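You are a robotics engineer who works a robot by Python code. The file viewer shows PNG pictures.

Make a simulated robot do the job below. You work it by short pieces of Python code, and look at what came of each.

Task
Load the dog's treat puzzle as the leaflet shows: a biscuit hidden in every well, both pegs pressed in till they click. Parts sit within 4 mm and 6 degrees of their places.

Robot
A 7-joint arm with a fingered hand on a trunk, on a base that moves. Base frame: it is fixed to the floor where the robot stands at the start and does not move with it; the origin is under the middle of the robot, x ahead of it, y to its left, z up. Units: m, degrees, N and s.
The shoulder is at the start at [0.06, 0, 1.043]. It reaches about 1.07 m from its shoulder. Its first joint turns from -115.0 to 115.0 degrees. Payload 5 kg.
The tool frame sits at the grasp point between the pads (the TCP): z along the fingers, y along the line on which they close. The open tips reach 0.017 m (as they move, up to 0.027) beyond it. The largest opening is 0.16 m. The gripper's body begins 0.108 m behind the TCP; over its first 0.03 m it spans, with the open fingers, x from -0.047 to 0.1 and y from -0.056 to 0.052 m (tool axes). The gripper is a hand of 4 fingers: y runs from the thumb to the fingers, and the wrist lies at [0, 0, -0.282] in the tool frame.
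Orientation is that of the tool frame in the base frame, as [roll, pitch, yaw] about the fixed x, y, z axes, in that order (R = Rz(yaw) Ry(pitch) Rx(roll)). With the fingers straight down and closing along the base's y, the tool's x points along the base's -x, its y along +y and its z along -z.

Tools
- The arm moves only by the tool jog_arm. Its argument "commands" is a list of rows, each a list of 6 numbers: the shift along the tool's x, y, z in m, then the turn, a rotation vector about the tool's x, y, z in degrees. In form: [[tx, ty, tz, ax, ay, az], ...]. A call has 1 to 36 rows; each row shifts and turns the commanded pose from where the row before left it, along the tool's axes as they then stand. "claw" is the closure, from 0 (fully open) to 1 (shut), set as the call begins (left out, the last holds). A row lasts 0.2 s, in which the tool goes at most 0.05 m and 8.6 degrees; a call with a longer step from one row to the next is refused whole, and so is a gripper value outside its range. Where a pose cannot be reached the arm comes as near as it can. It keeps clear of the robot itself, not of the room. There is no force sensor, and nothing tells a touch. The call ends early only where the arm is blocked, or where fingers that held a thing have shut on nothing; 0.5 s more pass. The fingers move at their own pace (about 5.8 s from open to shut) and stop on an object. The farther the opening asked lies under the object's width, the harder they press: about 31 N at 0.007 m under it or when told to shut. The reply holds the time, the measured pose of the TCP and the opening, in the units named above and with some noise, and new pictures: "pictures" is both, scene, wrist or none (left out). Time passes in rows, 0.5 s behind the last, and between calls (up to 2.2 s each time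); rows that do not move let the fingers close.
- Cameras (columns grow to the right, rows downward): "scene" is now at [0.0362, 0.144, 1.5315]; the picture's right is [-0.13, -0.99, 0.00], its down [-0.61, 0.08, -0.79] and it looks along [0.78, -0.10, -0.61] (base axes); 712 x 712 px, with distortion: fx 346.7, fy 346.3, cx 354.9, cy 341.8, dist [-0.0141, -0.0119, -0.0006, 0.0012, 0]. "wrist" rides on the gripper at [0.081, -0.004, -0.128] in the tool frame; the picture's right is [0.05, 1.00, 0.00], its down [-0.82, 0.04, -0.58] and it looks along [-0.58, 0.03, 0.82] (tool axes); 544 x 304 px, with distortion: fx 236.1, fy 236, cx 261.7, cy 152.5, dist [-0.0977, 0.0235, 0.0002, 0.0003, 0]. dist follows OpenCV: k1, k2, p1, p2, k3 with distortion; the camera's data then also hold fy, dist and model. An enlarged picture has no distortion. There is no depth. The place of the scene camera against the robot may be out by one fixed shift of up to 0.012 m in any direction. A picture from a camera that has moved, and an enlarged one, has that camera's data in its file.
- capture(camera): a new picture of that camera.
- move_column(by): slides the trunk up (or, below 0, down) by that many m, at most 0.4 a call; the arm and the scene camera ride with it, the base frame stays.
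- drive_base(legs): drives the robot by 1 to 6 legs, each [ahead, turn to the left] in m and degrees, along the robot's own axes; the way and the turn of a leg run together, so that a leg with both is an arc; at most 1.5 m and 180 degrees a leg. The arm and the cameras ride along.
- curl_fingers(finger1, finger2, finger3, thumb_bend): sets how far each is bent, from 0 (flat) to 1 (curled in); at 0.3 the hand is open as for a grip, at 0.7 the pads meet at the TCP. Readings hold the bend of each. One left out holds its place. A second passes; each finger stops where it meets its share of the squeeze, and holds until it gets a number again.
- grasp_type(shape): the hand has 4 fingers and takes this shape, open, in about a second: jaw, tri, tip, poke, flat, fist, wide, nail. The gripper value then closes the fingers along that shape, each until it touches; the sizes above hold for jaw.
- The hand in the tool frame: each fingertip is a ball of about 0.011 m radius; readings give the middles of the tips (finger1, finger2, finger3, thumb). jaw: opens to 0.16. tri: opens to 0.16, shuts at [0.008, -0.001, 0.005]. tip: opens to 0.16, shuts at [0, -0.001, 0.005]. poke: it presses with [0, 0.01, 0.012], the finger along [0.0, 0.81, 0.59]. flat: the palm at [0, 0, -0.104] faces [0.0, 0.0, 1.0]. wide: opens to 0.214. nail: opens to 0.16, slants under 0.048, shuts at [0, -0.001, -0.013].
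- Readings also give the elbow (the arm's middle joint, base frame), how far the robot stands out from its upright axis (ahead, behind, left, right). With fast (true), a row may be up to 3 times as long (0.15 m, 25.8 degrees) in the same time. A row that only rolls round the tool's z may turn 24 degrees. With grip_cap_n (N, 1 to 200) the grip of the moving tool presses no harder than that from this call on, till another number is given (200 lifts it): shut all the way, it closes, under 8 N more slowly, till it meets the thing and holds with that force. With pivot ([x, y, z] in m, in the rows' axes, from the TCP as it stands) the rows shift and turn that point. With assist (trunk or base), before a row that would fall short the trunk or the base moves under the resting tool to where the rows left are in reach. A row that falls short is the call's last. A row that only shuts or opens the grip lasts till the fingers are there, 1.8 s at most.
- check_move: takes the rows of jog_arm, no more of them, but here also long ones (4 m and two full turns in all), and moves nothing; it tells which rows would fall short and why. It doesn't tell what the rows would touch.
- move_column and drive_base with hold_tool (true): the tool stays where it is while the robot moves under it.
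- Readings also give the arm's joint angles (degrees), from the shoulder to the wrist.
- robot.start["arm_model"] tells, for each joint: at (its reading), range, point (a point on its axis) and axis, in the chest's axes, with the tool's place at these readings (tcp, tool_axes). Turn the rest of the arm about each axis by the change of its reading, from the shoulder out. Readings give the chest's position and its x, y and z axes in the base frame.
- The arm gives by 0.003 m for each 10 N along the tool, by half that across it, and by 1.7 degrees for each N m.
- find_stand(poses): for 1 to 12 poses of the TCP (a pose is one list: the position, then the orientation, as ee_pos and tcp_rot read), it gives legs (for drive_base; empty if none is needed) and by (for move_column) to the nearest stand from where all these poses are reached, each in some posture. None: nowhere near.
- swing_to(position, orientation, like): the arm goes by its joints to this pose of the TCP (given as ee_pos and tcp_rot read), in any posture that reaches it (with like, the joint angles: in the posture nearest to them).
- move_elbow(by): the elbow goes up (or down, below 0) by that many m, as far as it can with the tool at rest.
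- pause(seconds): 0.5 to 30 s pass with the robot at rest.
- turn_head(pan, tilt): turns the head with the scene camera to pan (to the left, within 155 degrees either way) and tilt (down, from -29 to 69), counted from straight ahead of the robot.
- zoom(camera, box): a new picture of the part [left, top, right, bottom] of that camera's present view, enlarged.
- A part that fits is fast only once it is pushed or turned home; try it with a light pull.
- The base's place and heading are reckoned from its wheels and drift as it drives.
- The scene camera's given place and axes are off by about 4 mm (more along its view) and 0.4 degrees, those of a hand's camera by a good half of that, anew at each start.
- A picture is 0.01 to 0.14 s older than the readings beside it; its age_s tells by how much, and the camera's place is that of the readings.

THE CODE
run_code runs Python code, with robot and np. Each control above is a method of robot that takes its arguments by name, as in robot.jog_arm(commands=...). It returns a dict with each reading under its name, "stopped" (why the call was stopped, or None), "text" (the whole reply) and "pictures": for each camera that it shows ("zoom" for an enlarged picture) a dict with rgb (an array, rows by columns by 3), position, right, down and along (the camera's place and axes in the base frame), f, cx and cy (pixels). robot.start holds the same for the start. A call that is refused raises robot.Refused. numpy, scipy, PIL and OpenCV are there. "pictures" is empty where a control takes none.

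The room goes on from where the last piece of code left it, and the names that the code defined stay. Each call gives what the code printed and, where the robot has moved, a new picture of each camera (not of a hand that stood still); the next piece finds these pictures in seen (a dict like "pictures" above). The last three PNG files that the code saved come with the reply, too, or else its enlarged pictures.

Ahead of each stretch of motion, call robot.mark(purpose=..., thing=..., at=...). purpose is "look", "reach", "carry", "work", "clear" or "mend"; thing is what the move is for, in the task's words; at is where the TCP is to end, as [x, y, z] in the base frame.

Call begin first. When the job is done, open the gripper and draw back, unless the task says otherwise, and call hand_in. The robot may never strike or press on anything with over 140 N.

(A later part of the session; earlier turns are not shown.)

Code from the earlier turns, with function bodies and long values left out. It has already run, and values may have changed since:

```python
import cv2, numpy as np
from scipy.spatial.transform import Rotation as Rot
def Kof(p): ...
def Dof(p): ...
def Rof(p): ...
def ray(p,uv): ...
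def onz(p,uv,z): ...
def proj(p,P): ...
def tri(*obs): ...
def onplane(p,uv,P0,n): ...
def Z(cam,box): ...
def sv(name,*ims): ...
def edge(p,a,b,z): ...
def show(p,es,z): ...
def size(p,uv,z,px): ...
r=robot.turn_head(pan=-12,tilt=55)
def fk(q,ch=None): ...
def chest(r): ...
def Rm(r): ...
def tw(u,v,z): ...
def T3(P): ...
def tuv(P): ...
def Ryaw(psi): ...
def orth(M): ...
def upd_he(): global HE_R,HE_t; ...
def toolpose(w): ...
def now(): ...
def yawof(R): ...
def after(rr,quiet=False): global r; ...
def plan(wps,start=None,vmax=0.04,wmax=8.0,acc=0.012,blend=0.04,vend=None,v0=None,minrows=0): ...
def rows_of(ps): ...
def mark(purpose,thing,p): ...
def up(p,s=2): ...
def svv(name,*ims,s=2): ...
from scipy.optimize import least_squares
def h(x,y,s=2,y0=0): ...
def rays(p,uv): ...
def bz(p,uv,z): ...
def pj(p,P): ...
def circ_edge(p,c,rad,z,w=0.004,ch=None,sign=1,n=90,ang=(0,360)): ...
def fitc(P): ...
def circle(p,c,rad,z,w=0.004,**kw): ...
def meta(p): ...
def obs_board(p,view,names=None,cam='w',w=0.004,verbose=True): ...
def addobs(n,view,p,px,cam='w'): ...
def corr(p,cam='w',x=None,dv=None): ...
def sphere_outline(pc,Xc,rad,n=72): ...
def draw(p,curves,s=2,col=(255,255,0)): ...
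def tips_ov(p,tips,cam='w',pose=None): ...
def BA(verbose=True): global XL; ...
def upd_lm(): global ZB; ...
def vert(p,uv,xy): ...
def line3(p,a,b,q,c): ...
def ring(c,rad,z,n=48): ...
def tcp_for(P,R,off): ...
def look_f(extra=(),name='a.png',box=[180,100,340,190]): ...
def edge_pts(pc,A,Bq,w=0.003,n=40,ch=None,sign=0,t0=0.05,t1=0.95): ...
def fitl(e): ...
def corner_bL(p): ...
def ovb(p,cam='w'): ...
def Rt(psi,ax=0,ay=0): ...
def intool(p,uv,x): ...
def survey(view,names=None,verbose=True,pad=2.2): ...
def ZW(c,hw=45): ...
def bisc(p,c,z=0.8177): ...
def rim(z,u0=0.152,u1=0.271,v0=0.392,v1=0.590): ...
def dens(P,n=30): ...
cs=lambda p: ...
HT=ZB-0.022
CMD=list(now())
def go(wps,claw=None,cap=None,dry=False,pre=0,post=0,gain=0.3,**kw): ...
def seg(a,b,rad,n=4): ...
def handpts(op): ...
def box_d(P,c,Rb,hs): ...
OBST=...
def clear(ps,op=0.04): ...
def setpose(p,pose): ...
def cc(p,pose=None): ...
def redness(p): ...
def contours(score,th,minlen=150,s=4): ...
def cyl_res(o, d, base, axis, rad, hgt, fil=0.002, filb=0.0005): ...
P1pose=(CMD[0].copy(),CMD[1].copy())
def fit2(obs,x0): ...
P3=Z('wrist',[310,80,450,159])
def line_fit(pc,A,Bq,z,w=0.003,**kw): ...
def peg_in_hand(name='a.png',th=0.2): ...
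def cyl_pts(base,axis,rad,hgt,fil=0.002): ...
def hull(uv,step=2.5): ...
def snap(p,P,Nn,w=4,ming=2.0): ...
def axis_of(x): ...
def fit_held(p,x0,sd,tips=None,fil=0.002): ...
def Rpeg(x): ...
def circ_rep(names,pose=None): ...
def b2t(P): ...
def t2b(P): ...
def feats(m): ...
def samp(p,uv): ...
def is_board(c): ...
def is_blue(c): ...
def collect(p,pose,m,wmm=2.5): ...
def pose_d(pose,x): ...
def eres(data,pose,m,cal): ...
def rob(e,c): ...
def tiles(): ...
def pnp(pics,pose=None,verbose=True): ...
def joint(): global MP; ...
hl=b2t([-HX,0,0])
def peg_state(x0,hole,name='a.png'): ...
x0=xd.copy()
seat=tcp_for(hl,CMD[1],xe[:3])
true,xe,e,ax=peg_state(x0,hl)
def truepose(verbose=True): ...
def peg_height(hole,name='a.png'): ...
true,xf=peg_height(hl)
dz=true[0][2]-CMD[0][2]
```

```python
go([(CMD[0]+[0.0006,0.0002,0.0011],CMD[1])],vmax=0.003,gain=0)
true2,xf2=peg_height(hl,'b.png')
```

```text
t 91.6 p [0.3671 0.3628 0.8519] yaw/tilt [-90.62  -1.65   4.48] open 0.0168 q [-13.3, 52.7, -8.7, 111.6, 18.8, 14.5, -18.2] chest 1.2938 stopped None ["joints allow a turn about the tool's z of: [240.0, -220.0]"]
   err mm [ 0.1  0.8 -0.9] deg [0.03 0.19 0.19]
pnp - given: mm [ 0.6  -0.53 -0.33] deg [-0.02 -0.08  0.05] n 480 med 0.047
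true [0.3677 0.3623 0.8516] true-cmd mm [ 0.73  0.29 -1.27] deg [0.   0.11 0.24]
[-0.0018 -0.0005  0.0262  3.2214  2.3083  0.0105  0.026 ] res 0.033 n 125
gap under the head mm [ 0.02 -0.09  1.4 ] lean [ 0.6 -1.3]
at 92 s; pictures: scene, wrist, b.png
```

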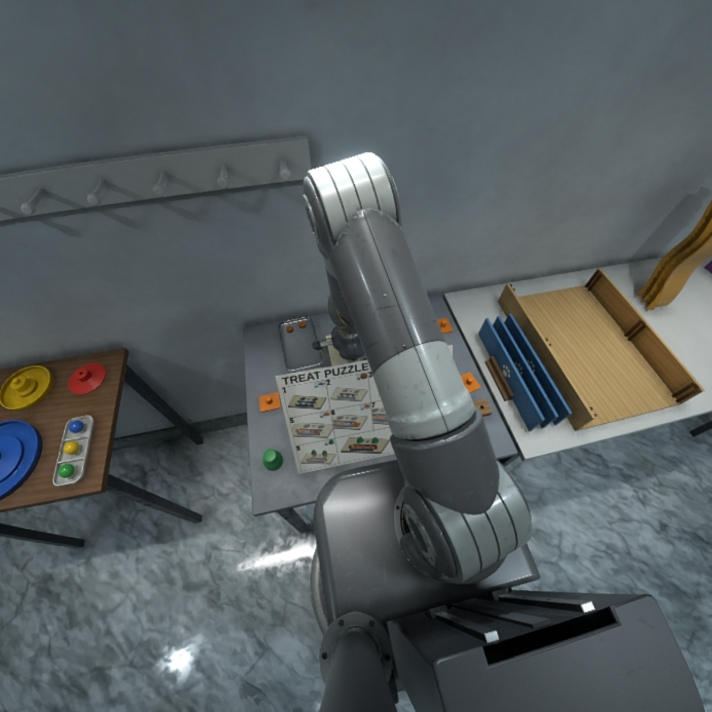

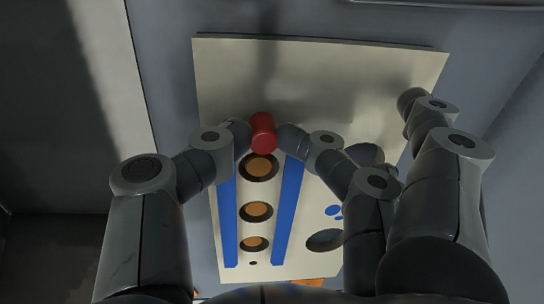

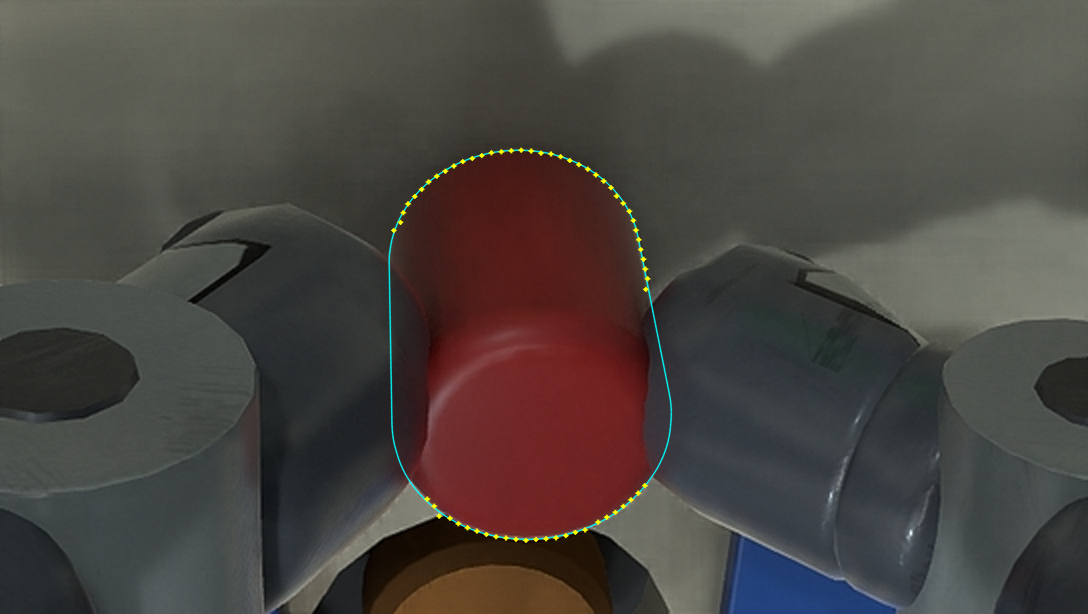

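```python
mark('work','peg',seat)
go([(CMD[0]+[0,0,0.0115],CMD[1])],vmax=0.004,gain=0)
def peg_state(x0,hole,name='a.png'):
    true=truepose();p=Z('wrist',[215,95,315,163]);x,im=fit_held(p,x0,[.003,.003,.0002,5,5,.00002,.00005],r['fingertips'],fil=0.0025);sv(name,im)
    e=true[0]+true[1]@x[:3]-hole;ax=true[1]@axis_of(x)
    print('base-hole mm',(e*1e3).round(2),'lean deg',np.degrees(ax[:2]).round(1),'tip',((e-ax*0.0115)*1e3).round(2));return true,x,e,ax
x0=xf2.copy();x0[:3]=true2[1].T@(hl+[0,0,0.0014]-true2[0]);print(x0)
true,xe,e,ax=peg_state(x0,hl)
```

```text
t 92.7 p [0.3681 0.3635 0.8648] yaw/tilt [-90.55  -1.82   4.56] open 0.0168 q [-13.9, 51.0, -9.4, 112.4, 18.2, 15.6, -18.2] chest 1.2939 stopped None ["joints allow a turn about the tool's z of: [240.0, -220.0]"]
   err mm [1.2 1.5 0.4] deg [0.11 0.01 0.25]
[-0.0015 -0.0004  0.0257  3.2214  2.3083  0.0105  0.026 ]
pnp - given: mm [ 0.08 -1.13  0.11] deg [0.02 0.02 0.01] n 492 med 0.042
true [0.3682 0.3624 0.8649] true-cmd mm [1.28 0.35 0.55] deg [0.13 0.03 0.26]
[-0.0023 -0.0004  0.0257  4.0254  0.2568  0.0105  0.026 ] res 0.043 n 124
base-hole mm [ 1.39  0.08 14.74] lean deg [-1.5 -0.6] tip [1.69 0.19 3.24]
at 93 s; pictures: scene, wrist, a.png
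```

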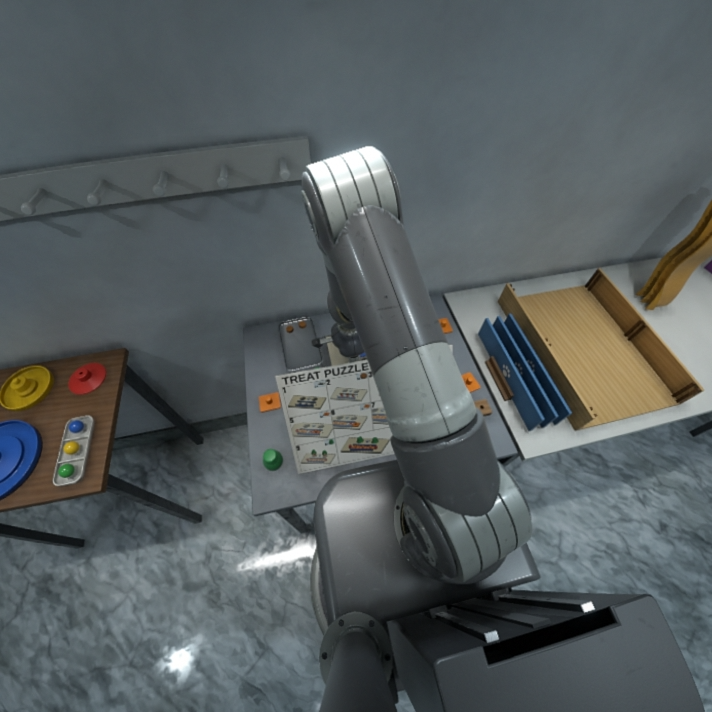

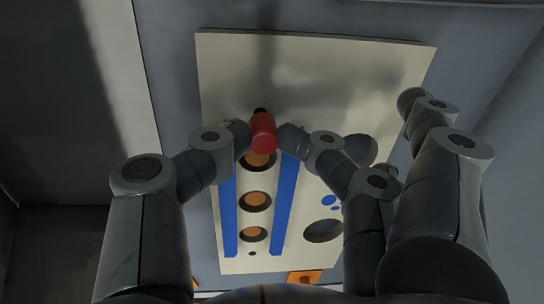

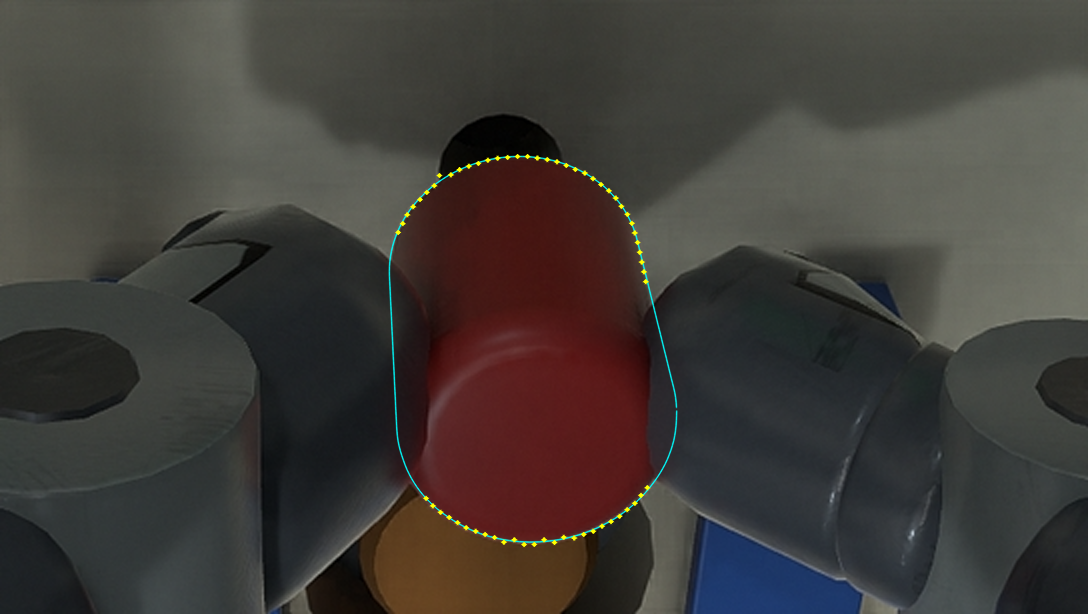

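```python
go([(CMD[0]+[-0.0015,-0.0001,-0.001],CMD[1]),(CMD[0]+[-0.0015,-0.0001,-0.0075],CMD[1])],vmax=0.002,gain=0)
true,xe,e,ax=peg_state(xe,hl)
```

```text
t 94.1 p [0.3667 0.3622 0.8584] yaw/tilt [-90.66  -1.86   4.46] open 0.0168 q [-13.9, 51.9, -9.2, 111.9, 18.4, 15.2, -18.0] chest 1.2935 stopped None ["joints allow a turn about the tool's z of: [240.0, -220.0]"]
   err mm [1.3 0.2 1.6] deg [ 0.01 -0.02  0.14]
pnp - given: mm [ 0.04 -0.04 -0.14] deg [-0.    0.03  0.11] n 475 med 0.05
true [0.3667 0.3621 0.8583] true-cmd mm [1.31 0.19 1.42] deg [0.01 0.01 0.25]
[-0.0024 -0.0005  0.0257  3.6719  0.7746  0.0105  0.026 ] res 0.047 n 124
base-hole mm [-0.   -0.26  8.1 ] lean deg [-1.  -0.8] tip [ 0.2 -0.1 -3.4]
at 94 s; pictures: scene, wrist, a.png
```

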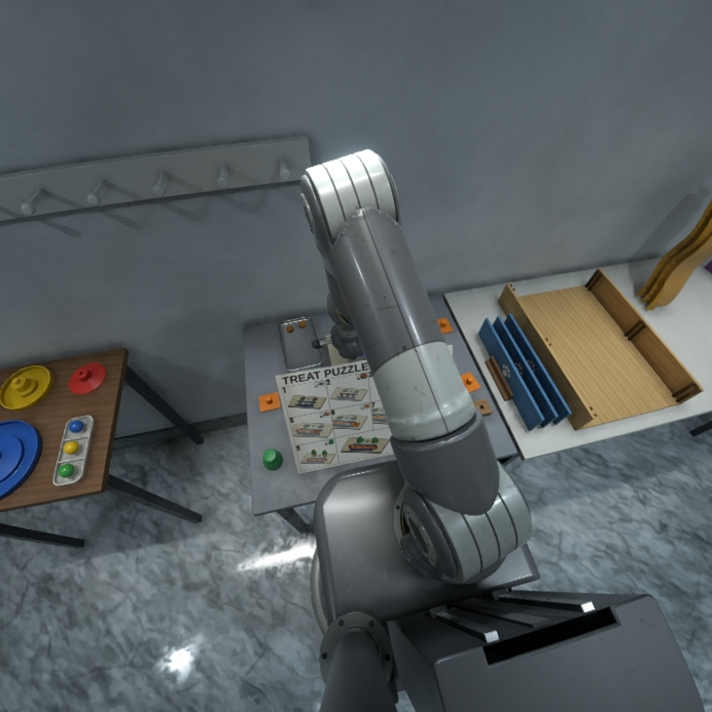

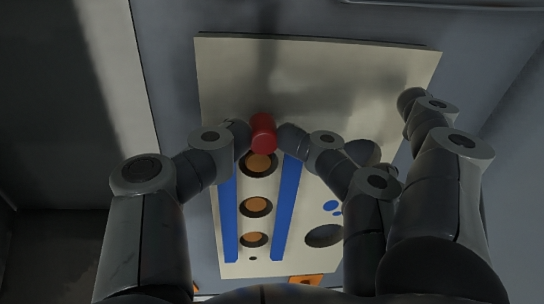

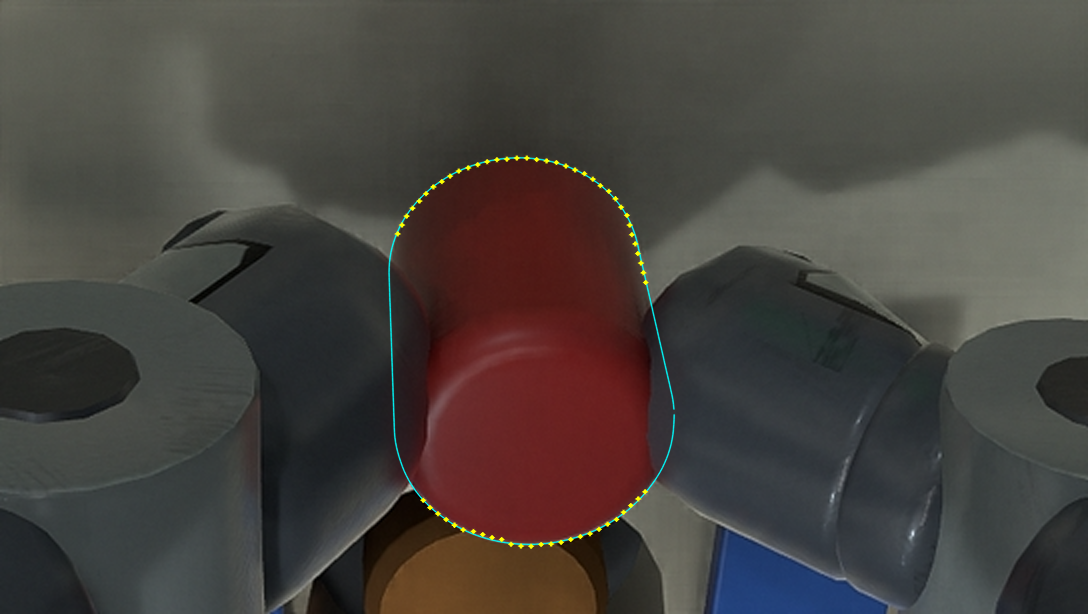

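```python
go([(CMD[0]+[0,0.0002,-0.0105],CMD[1])],vmax=0.003,gain=0)
true,xf=peg_height(hl)
go([(CMD[0]+[0,0,-0.0105],CMD[1])],vmax=0.003,gain=0,post=1)
true,xf=peg_height(hl,'b.png');print(r['fingertips'])
```

```text
t 95.1 p [0.3677 0.3624 0.8493] yaw/tilt [-90.68  -1.9    4.46] open 0.0167 q [-13.6, 53.1, -8.8, 111.4, 18.8, 14.3, -17.8] chest 1.2934 stopped None ["joints allow a turn about the tool's z of: [240.0, -230.0]"]
   err mm [2.3 0.3 2.9] deg [ 0.02 -0.06  0.11]
pnp - given: mm [-1.07 -0.22  0.25] deg [0.1  0.01 0.1 ] n 486 med 0.049
true [0.3667 0.3622 0.8495] true-cmd mm [1.25 0.09 3.17] deg [ 0.11 -0.05  0.21]
[-0.0025 -0.0004  0.0256  3.4045  0.7003  0.0105  0.026 ] res 0.041 n 122
gap under the head mm [ 0.01 -0.04 -0.39] lean [-1.1 -1.2]
t 96.3 p [0.3669 0.3622 0.8484] yaw/tilt [-90.75  -1.9    4.8 ] open 0.0192 q [-13.4, 53.6, -8.6, 111.1, 18.9, 13.8, -17.7] chest 1.2932 stopped None ["joints allow a turn about the tool's z of: [240.0, -230.0]"]
   err mm [ 1.4  0.1 12.5] deg [ 0.35 -0.05  0.05]
pnp - given: mm [ 0.17  0.17 -0.96] deg [ 0.05 -0.01  0.12] n 488 med 0.051
true [0.367  0.3624 0.8474] true-cmd mm [ 1.61  0.26 11.53] deg [ 0.4  -0.06  0.16]
[-0.0031 -0.0003  0.0255  5.0045  2.7734  0.0105  0.026 ] res 0.053 n 130
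gap under the head mm [-0.03  0.14 -0.78] lean [0.9 0.1]
[[0.0309, 0.0952, 0.0043], [-0.0001, 0.0172, 0.0047], [-0.0299, 0.0949, 0.0049], [0.0003, -0.02, 0.0021]]
at 96 s; pictures: scene, wrist, a.png, b.png
```

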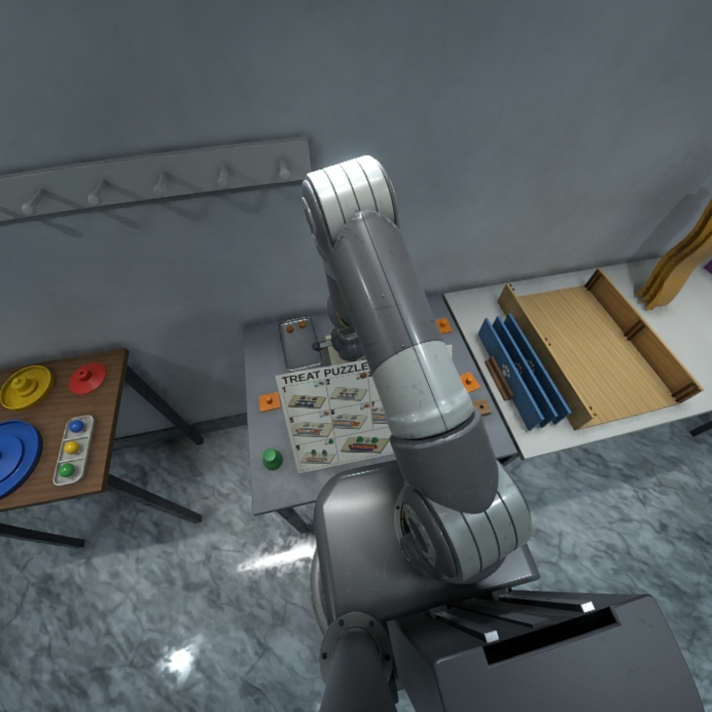

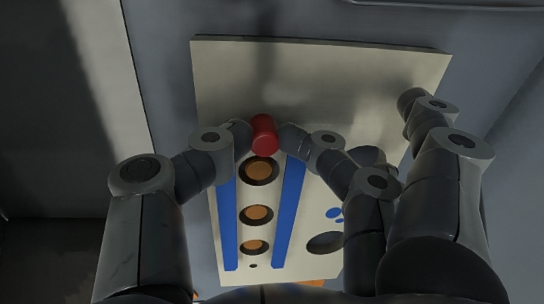

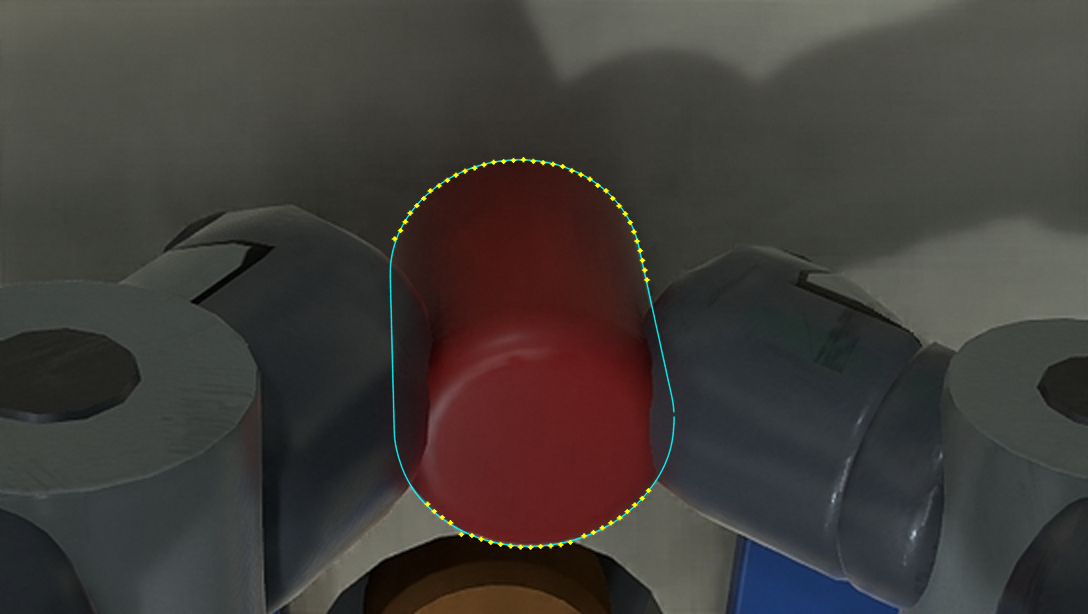

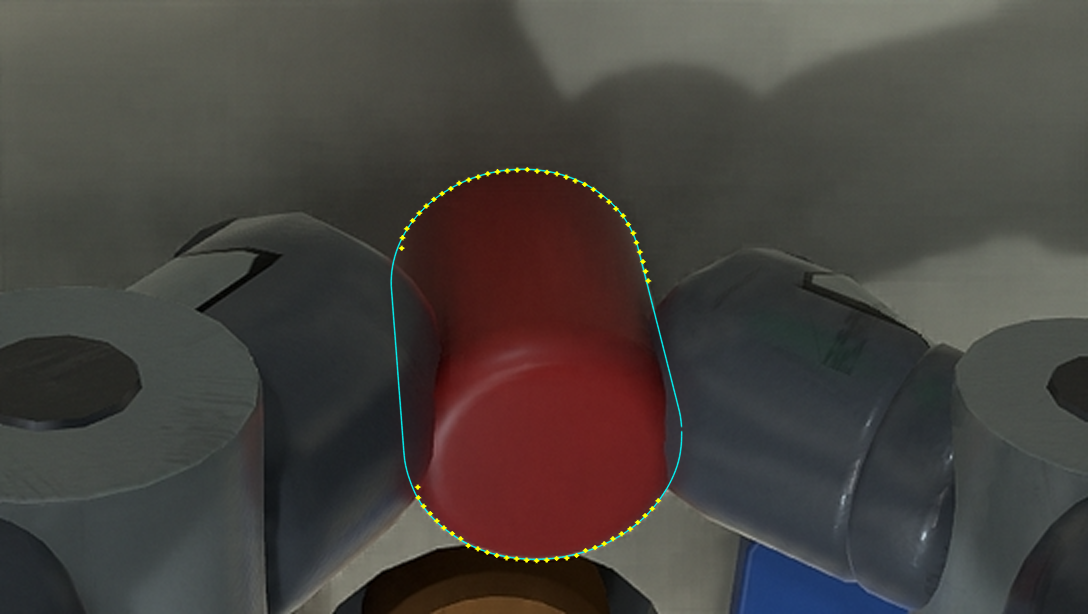

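```python
go([(np.r_[CMD[0][:2],0.8515],CMD[1])],vmax=0.004,gain=0)
true2,xf2=peg_height(hl,'b.png')
```

```text
t 97.5 p [0.3674 0.3631 0.8496] yaw/tilt [-90.63  -1.81   4.51] open 0.0178 q [-13.4, 52.9, -8.7, 111.6, 18.6, 14.2, -17.8] chest 1.2927 stopped None ["joints allow a turn about the tool's z of: [240.0, -220.0]"]
   err mm [ 2.   1.  -1.9] deg [0.06 0.03 0.17]
pnp - given: mm [-0.39 -0.45 -0.2 ] deg [ 0.03 -0.03  0.1 ] n 487 med 0.048
true [0.367  0.3627 0.8494] true-cmd mm [ 1.58  0.53 -2.12] deg [ 0.09 -0.    0.27]
[-0.0023 -0.0007  0.0256  4.2416  1.1525  0.0105  0.026 ] res 0.045 n 124
gap under the head mm [-0.01  0.06 -0.34] lean [-0.6 -0.3]
at 98 s; pictures: scene, wrist, b.png
```

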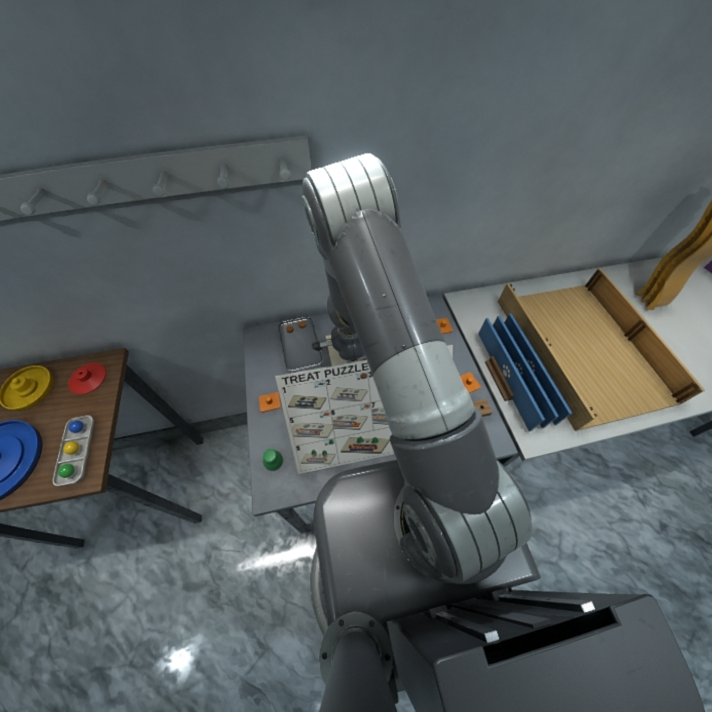

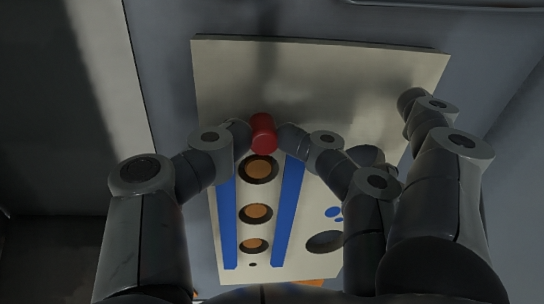

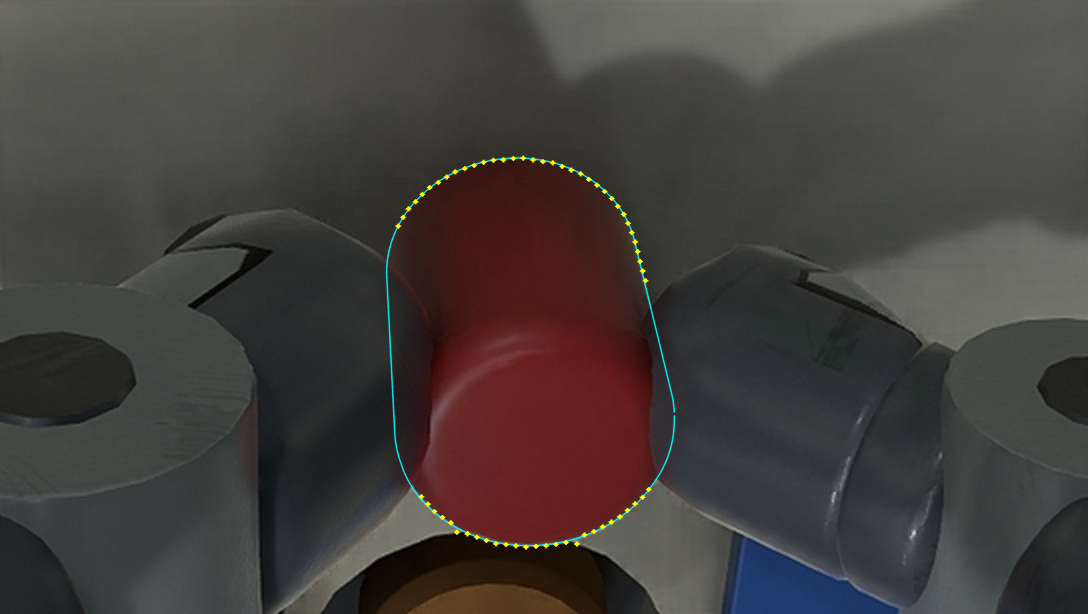

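```python
go([(CMD[0]+[0,0,0.0013],CMD[1])],vmax=0.004,gain=0)
true2,xf2=peg_height(hl,'b.png')
```

```text
t 97.9 p [0.3673 0.3633 0.85  ] yaw/tilt [-90.65  -1.79   4.5 ] open 0.0178 q [-13.4, 52.9, -8.7, 111.5, 18.6, 14.3, -17.8] chest 1.2929 stopped None ["joints allow a turn about the tool's z of: [240.0, -220.0]"]
   err mm [ 1.9  1.2 -2.8] deg [0.05 0.05 0.15]
pnp - given: mm [-0.4  -0.54 -0.14] deg [ 0.05 -0.03  0.09] n 488 med 0.049
true [0.3669 0.3627 0.8499] true-cmd mm [ 1.51  0.62 -2.9 ] deg [0.1  0.02 0.24]
[-0.0023 -0.0008  0.0256  4.3632  1.0567  0.0105  0.026 ] res 0.043 n 125
gap under the head mm [-0.01  0.07  0.03] lean [-0.7 -0.2]
at 98 s; pictures: scene, wrist, b.png
```

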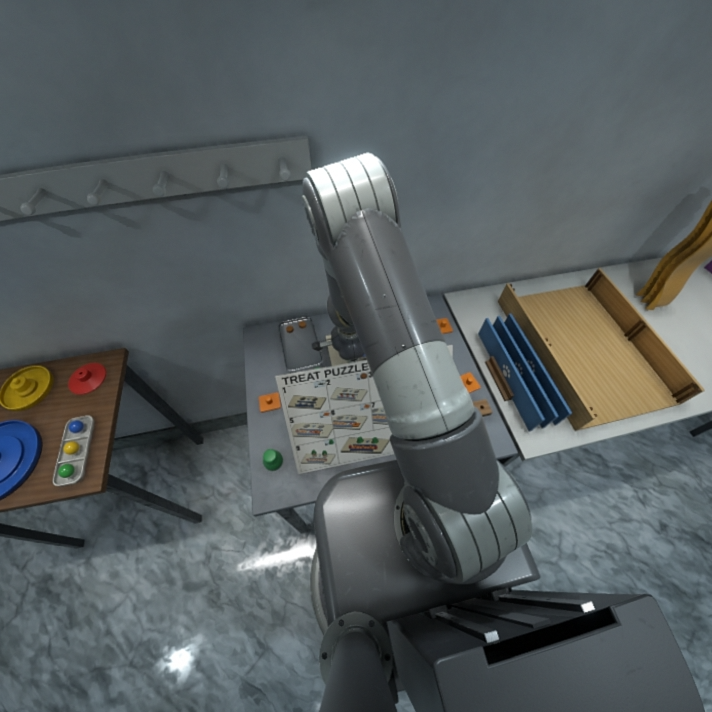

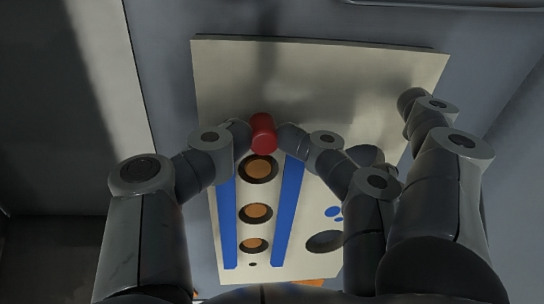

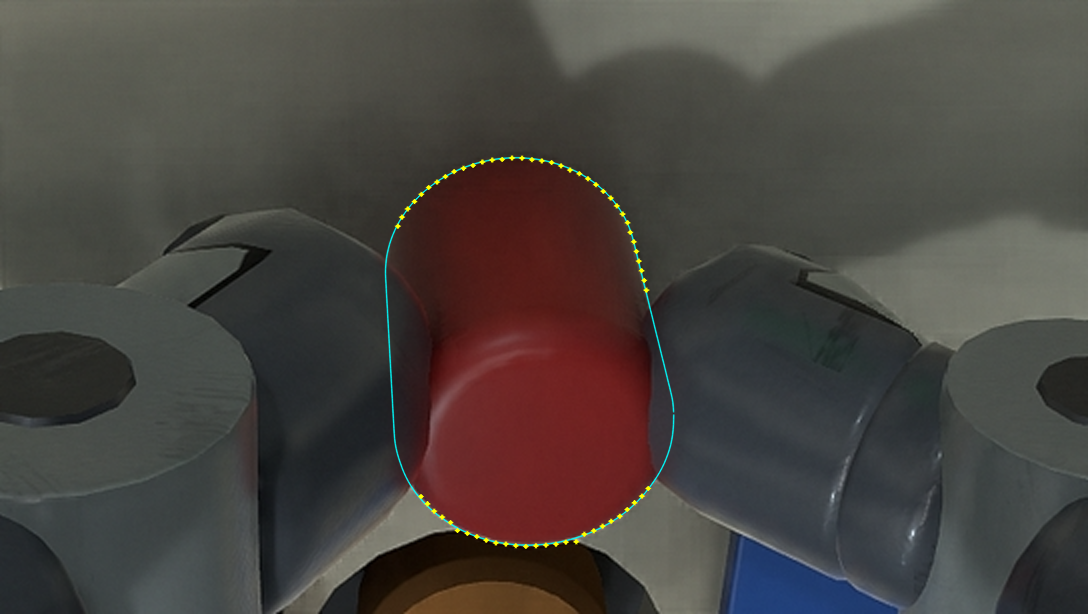

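```python
go([(CMD[0]+[0,0,-0.0065],CMD[1])],vmax=0.004,gain=0)
mark('clear','peg',CMD[0]+[0,0,0.05])
go([(CMD[0]+[0,0,0.003],CMD[1])],claw=0.79,post=2,gain=0)
true2,xf2=peg_height(hl,'b.png');CMD[0]=CMD[0]+[0.0009,0.0002,0]
def slider_pts(L_,W_,T_,ch=0.003): return np.array([[sx*a,sy*b,T_] for sx,sy,order in((1,1,1),(-1,1,-1),(-1,-1,1),(1,-1,-1)) for a,b in [(L_/2,W_/2-ch),(L_/2-ch,W_/2)][::order]])
pc3=cc(P3,P1pose);z=0.8065
a=bz(pc3,[h(238,779,2,614),h(764,711,2,614),h(790,737,2,614),h(686,1106,2,614),h(659,1127,2,614),h(207,806,2,614)],z);c=(a[0]+a[4]+a[3]+a[5])/4;print(c,a)
ang=np.degrees(np.arctan2(*(a[1]-a[0])[[1,0]]));print(ang)
Rs_=Rot.from_euler('z',ang,degrees=True).as_matrix()
def slider_curves(pc,c,R,L_=0.0595,W_=0.052,T_=0.006,kr=0.009,kh=0.026):
    cl=lambda P:np.vstack([P,P[:1]])
    return [pj(pc,cl(slider_pts(L_,W_,0))@R.T+c),(pj(pc,cl(slider_pts(L_,W_,-T_))@R.T+c),(0,255,255)),hull(pj(pc,cyl_pts(c,R[:,2],kr,kh,0.003)))[0]]
sv('a.png',draw(P3,slider_curves(pc3,c,Rs_)))
s1z=Z('scene',[249,382,289,422]);sv('c.png',s1z)
```

```text
t 98.5 p [0.3664 0.3629 0.8501] yaw/tilt [-90.55  -1.81   4.63] open 0.0178 q [-13.4, 53.1, -8.6, 111.5, 18.7, 14.0, -17.7] chest 1.2941 stopped None ["joints allow a turn about the tool's z of: [240.0, -230.0]"]
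   err mm [0.9 0.8 3.8] deg [0.17 0.02 0.25]
t 99.6 p [0.3669 0.362  0.8513] yaw/tilt [-90.58  -1.93   4.4 ] open 0.0339 q [-13.5, 53.0, -8.7, 111.5, 18.5, 14.3, -17.7] chest 1.2938 stopped None ["joints allow a turn about the tool's z of: [240.0, -220.0]"]
   err mm [ 1.5 -0.1  2. ] deg [-0.05 -0.09  0.22]
pnp - given: mm [-0.48  0.38 -1.01] deg [0.15 0.1  0.05] n 537 med 0.05
true [0.3664 0.3624 0.8503] true-cmd mm [0.98 0.3  1.02] deg [0.1  0.   0.27]
[-0.0028 -0.0005  0.026   4.4077  0.8395  0.0105  0.026 ] res 0.043 n 218
gap under the head mm [-0.01  0.08  0.14] lean [-0.9 -0.2]
[0.7083 0.2346 0.8065] [[0.6878 0.204  0.8065]
 [0.6779 0.2559 0.8065]
 [0.6805 0.2598 0.8065]
 [0.7257 0.2675 0.8065]
 [0.7288 0.2654 0.8065]
 [0.6909 0.2014 0.8065]]
100.76095897776588
at 100 s; pictures: scene, wrist, b.png, a.png, c.png
```

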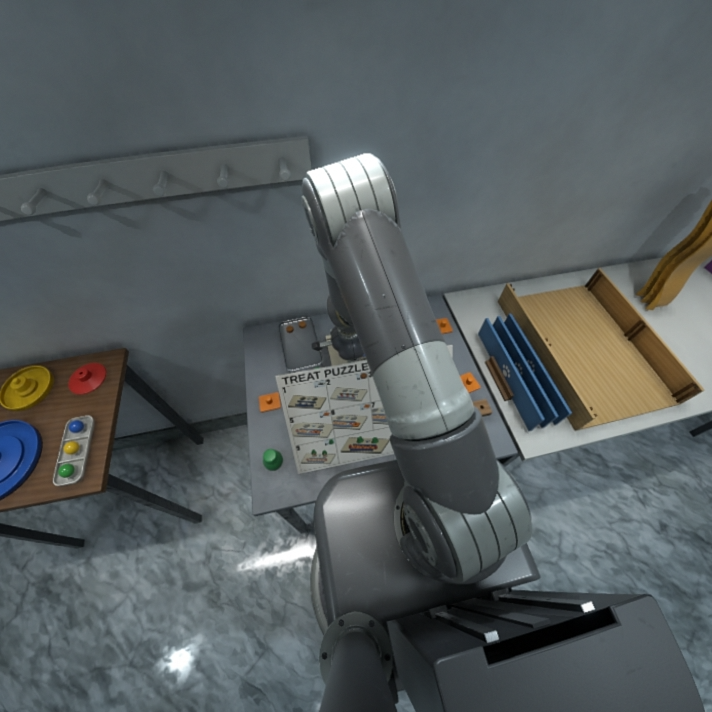

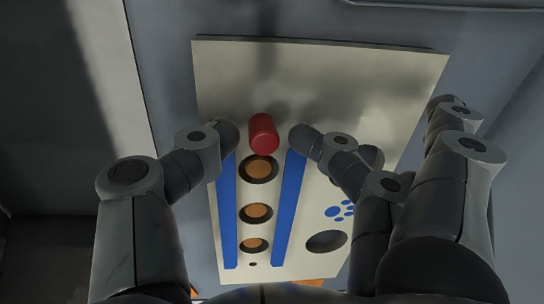

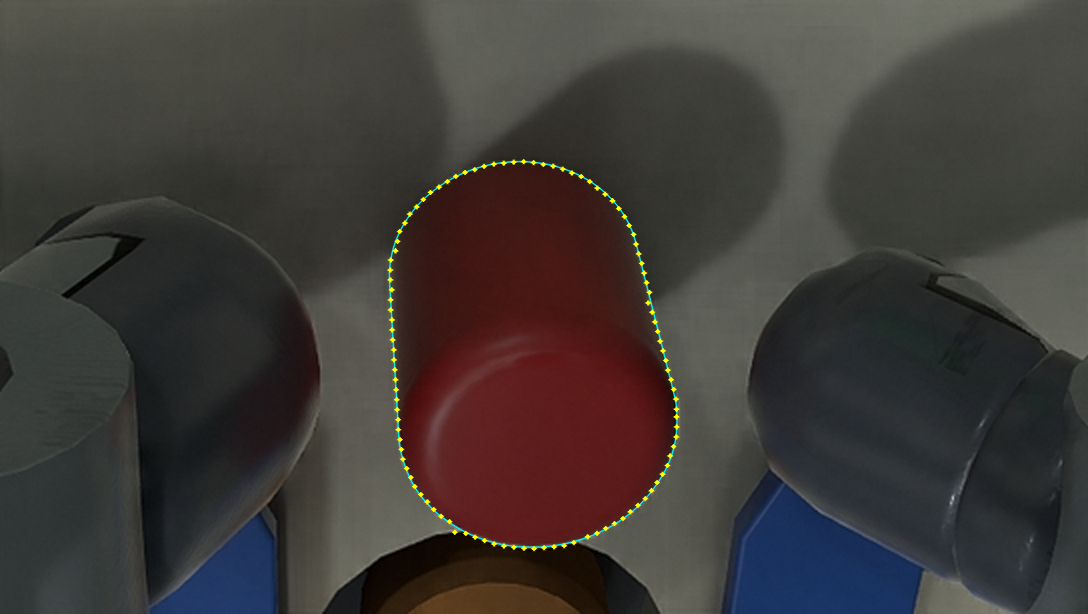

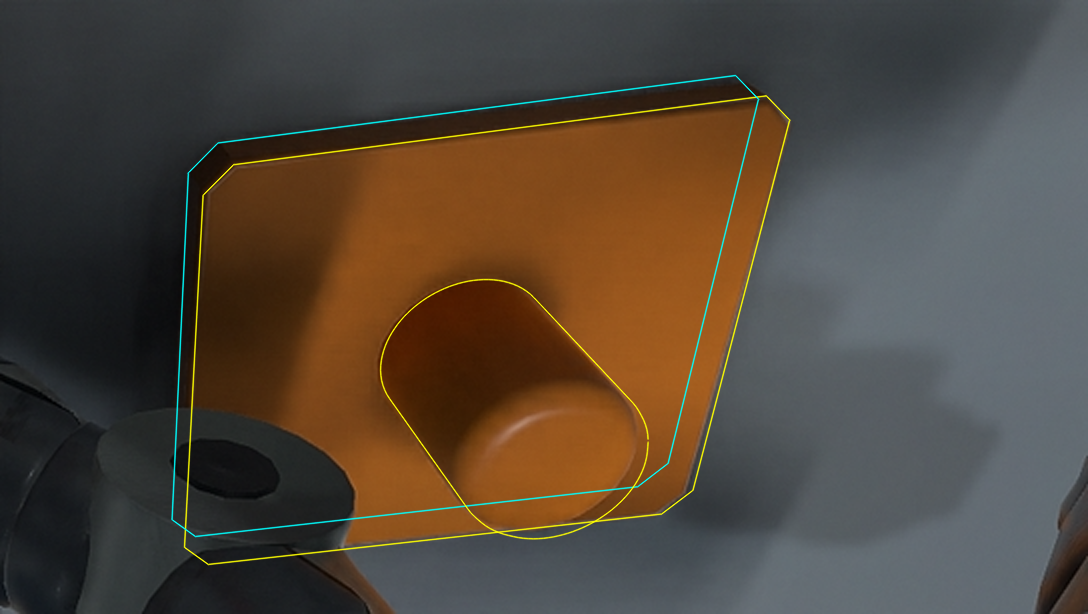

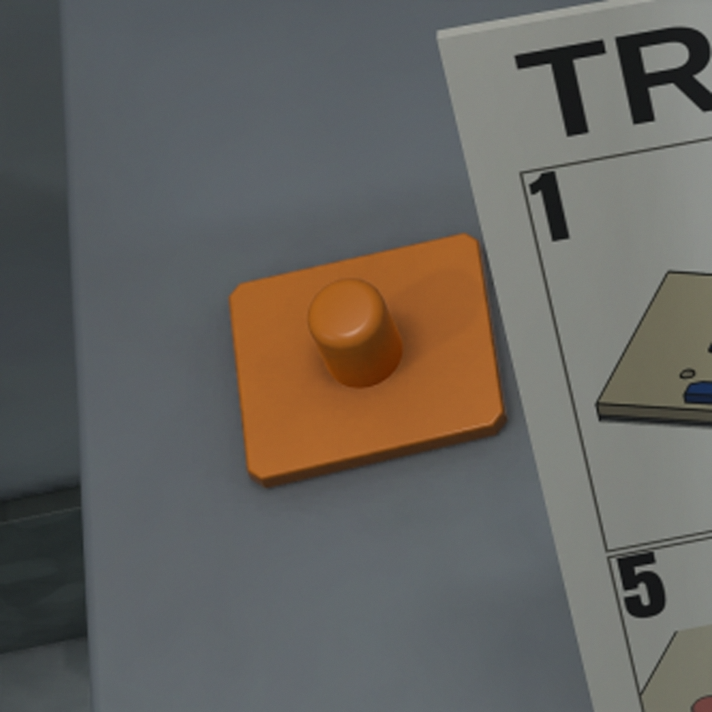

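```python
a=bz(cs(s1z),[(238,285),(465,233),(493,425),(265,478)],HT+0.006);c1=a.mean(0);an1=np.degrees(np.arctan2(*(a[1]-a[0])[[1,0]]));print(c1,an1)
OBST['pegL']=(hl+[0,0,0.013],np.eye(3),np.array([0.0105,0.0105,0.013]))
g=np.r_[c1[:2],HT+0.029]
wp=[(CMD[0]+[0,0,0.06],CMD[1]),([0.16,0.375,0.91],-89),([0.09,0.33,0.895],-90+an1),(g+[0,0,0.035],-90+an1)]
ps=go(wp,dry=True);cl=clear(ps[3:],0.034);print(cl)
assert min(v[0] for v in cl.values())>0.012
mark('reach','slider',g)
go(wp,claw=0.8,gain=0.15)
SL=np.array([0.0593,0.0517,0.006,0.009,0.0235])
def is_orange(c): return (c[:,0]>1.25*c[:,1])&(c[:,1]>1.15*c[:,2])&(c[:,0]>18)
def minray(o,d,c,sd):
    t0=(c-o)@d.T;lo=t0-0.06;hi=t0+0.06;f=lambda t:sd(o+d*t[:,None])
    for i in range(42):
        m1=lo+(hi-lo)*0.382;m2=lo+(hi-lo)*0.618;k=f(m1)<f(m2);hi=np.where(k,m2,hi);lo=np.where(k,lo,m1)
    return f((lo+hi)/2)
def plate_res(o,d,c,R,m):
    def sd(P):
        q=(P-c)@R;return np.max([abs(q[:,0])-m[0]/2,abs(q[:,1])-m[1]/2,abs(q[:,2]+m[2]/2)-m[2]/2,(abs(q[:,0])+abs(q[:,1])-(m[0]+m[1])/2+0.003)/2**.5],0)
    return minray(o,d,c,sd)
def finger_mask(pc,pose,uv,tips):
    o,d=rays(pc,uv);d=d/np.linalg.norm(d,axis=1)[:,None];o=pose[1].T@(o-pose[0]);d=d@pose[1];ok=np.ones(len(d),bool)
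    for t,sg,rad in((tips[1],1,0.0115),(tips[3],-1,0.0135)):
        for k in np.linspace(0,0.06,13): ok&=np.linalg.norm(np.cross(d,np.array(t)+[0,0.001+sg*k*0.72,-k*0.69]-o),axis=1)>rad+min(k,0.022)*0.25
    return ok
def fit_slider(p,pose,c,R,sd=(.01,.01,.01,10,10,10),free=False,ws=(14,6,3)):
    pc=cc(p,pose);x=np.r_[np.zeros(6),SL];x0=x.copy();sd=np.r_[sd,[.00002,.001,.001,.001,.002] if free else [1e-5]*5]
    def un(x): return c+x[:3],Rot.from_rotvec(x[3:6],degrees=True).as_matrix()@R,x[6:]
    def hulls(x):
        c_,R_,m=un(x);return hull(pj(pc,np.vstack([slider_pts(m[0],m[1],0),slider_pts(m[0],m[1],-m[2])])@R_.T+c_),4),hull(pj(pc,cyl_pts(c_,R_[:,2],m[3],m[4],0.003)),2.5)
    for w in ws:
        (P,Nn),(P2_,N2)=hulls(x);e,ok=snap(p,P,Nn,w);ok&=is_orange(samp(p,e-2*Nn))&~is_orange(samp(p,e+3*Nn))&finger_mask(pc,pose,e,r['fingertips'])
        e2,ok2=snap(p,P2_,N2,min(w,6),1.0);ok2&=finger_mask(pc,pose,e2,r['fingertips'])
        if w==ws[0]: ok2[3:]=False;ok2[:3]=True
        o,d=rays(pc,e[ok]);_,d2=rays(pc,e2[ok2]);d/=np.linalg.norm(d,axis=1)[:,None];d2/=np.linalg.norm(d2,axis=1)[:,None]
        def rs(y): c_,R_,m=un(y);return 1e3*np.r_[plate_res(o,d,c_,R_,m),cyl_res(o,d2,c_,R_[:,2],m[3],m[4],0.003)]
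        x=least_squares(lambda y:np.r_[rob(rs(y),0.05*w)*0.5,(y-x0)/sd],x,x_scale=[1e-3]*3+[2]*3+[1e-3]*5,max_nfev=40).x
    c_,R_,m=un(x);print('slider',c_,'zyx',Rot.from_matrix(R_).as_euler('zyx',degrees=True).round(2),m if free else '','res',np.median(abs(rs(x))).round(3),ok.sum(),ok2.sum())
    return c_,R_,m,draw(p,[(q[0],(0,255,255)) for q in hulls(x)]+[[q] for q in np.vstack([e[ok],e2[ok2]])[::2]])
Rz=lambda a:Rot.from_euler('z',a,degrees=True).as_matrix()
pose=((CMD[0]+now()[0])/2,now()[1]);p=ZW(pj(cc(robot.capture(camera='wrist')['pictures']['wrist'],pose),c1)[0],100)
cS,RS,m,im=fit_slider(p,pose,c1,Rz(an1),sd=(.01,.01,.003,.1,.1,10),free=True);sv('a.png',im)
```

```text
[0.1078 0.3087 0.8086] 1.1974013864531068
13 every row is in reach

{'leaflet': (0.042, 10), 'blue': (0.412, 0), 'wall': (0.111, 4), 'rack': (0.13, 5), 'cone2': (0.022, 3), 'pegL': (0.032, 0)}
t 102.7 p [0.1098 0.3082 0.8693] yaw/tilt [-88.91   0.11   0.05] open 0.0314 q [-44.8, 53.9, -13.0, 103.6, 18.1, 29.3, 3.2] chest 1.2912 stopped None ["joints allow a turn about the tool's z of: [210.0, -230.0]"]
   err mm [ 2.  -0.5  2.6] deg [ 0.05  0.11 -0.11]
slider [0.1074 0.311  0.8069] zyx [ 0.95  0.   -0.06] [0.0593 0.0515 0.0058 0.009  0.0238] res 0.058 142 90
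at 103 s; pictures: scene, wrist, a.png
```

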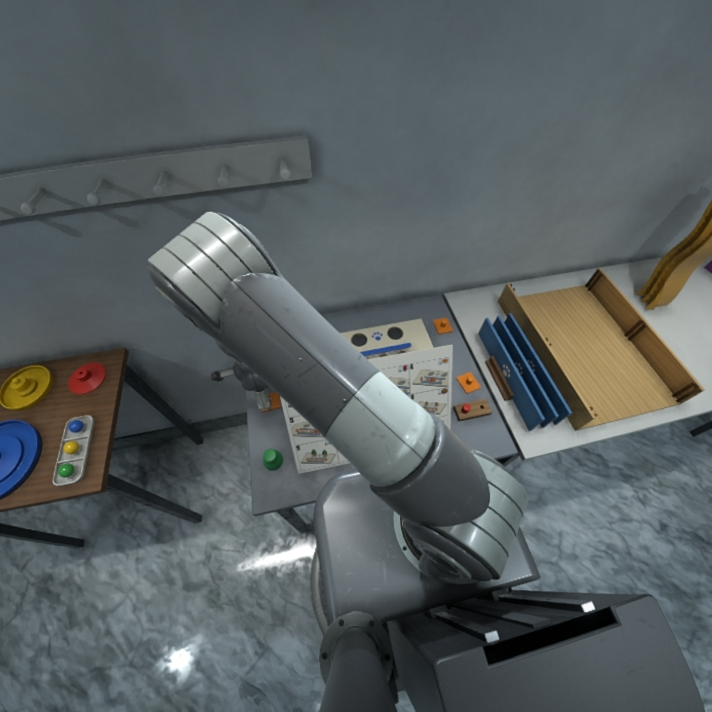

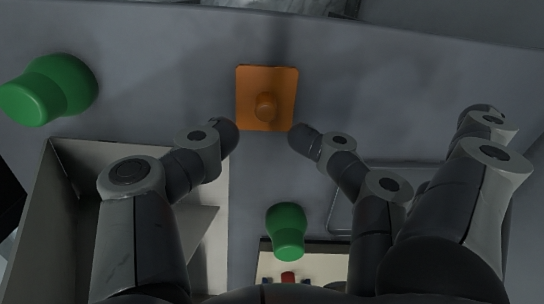

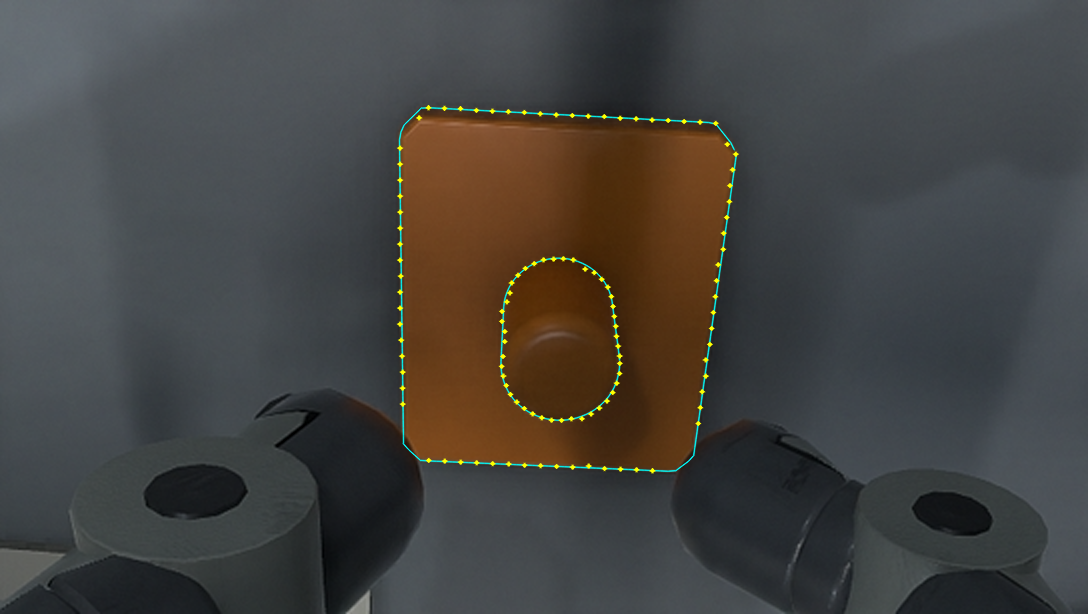

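```python
U1={'pose':pose,'bd':Z('wrist',[235,195,395,304]),'c1':Z('wrist',[0,40,160,135]),'sl':p}
svv('a.png',U1['bd'],U1['c1'])
```

```text
at 103 s; pictures: a.png
```

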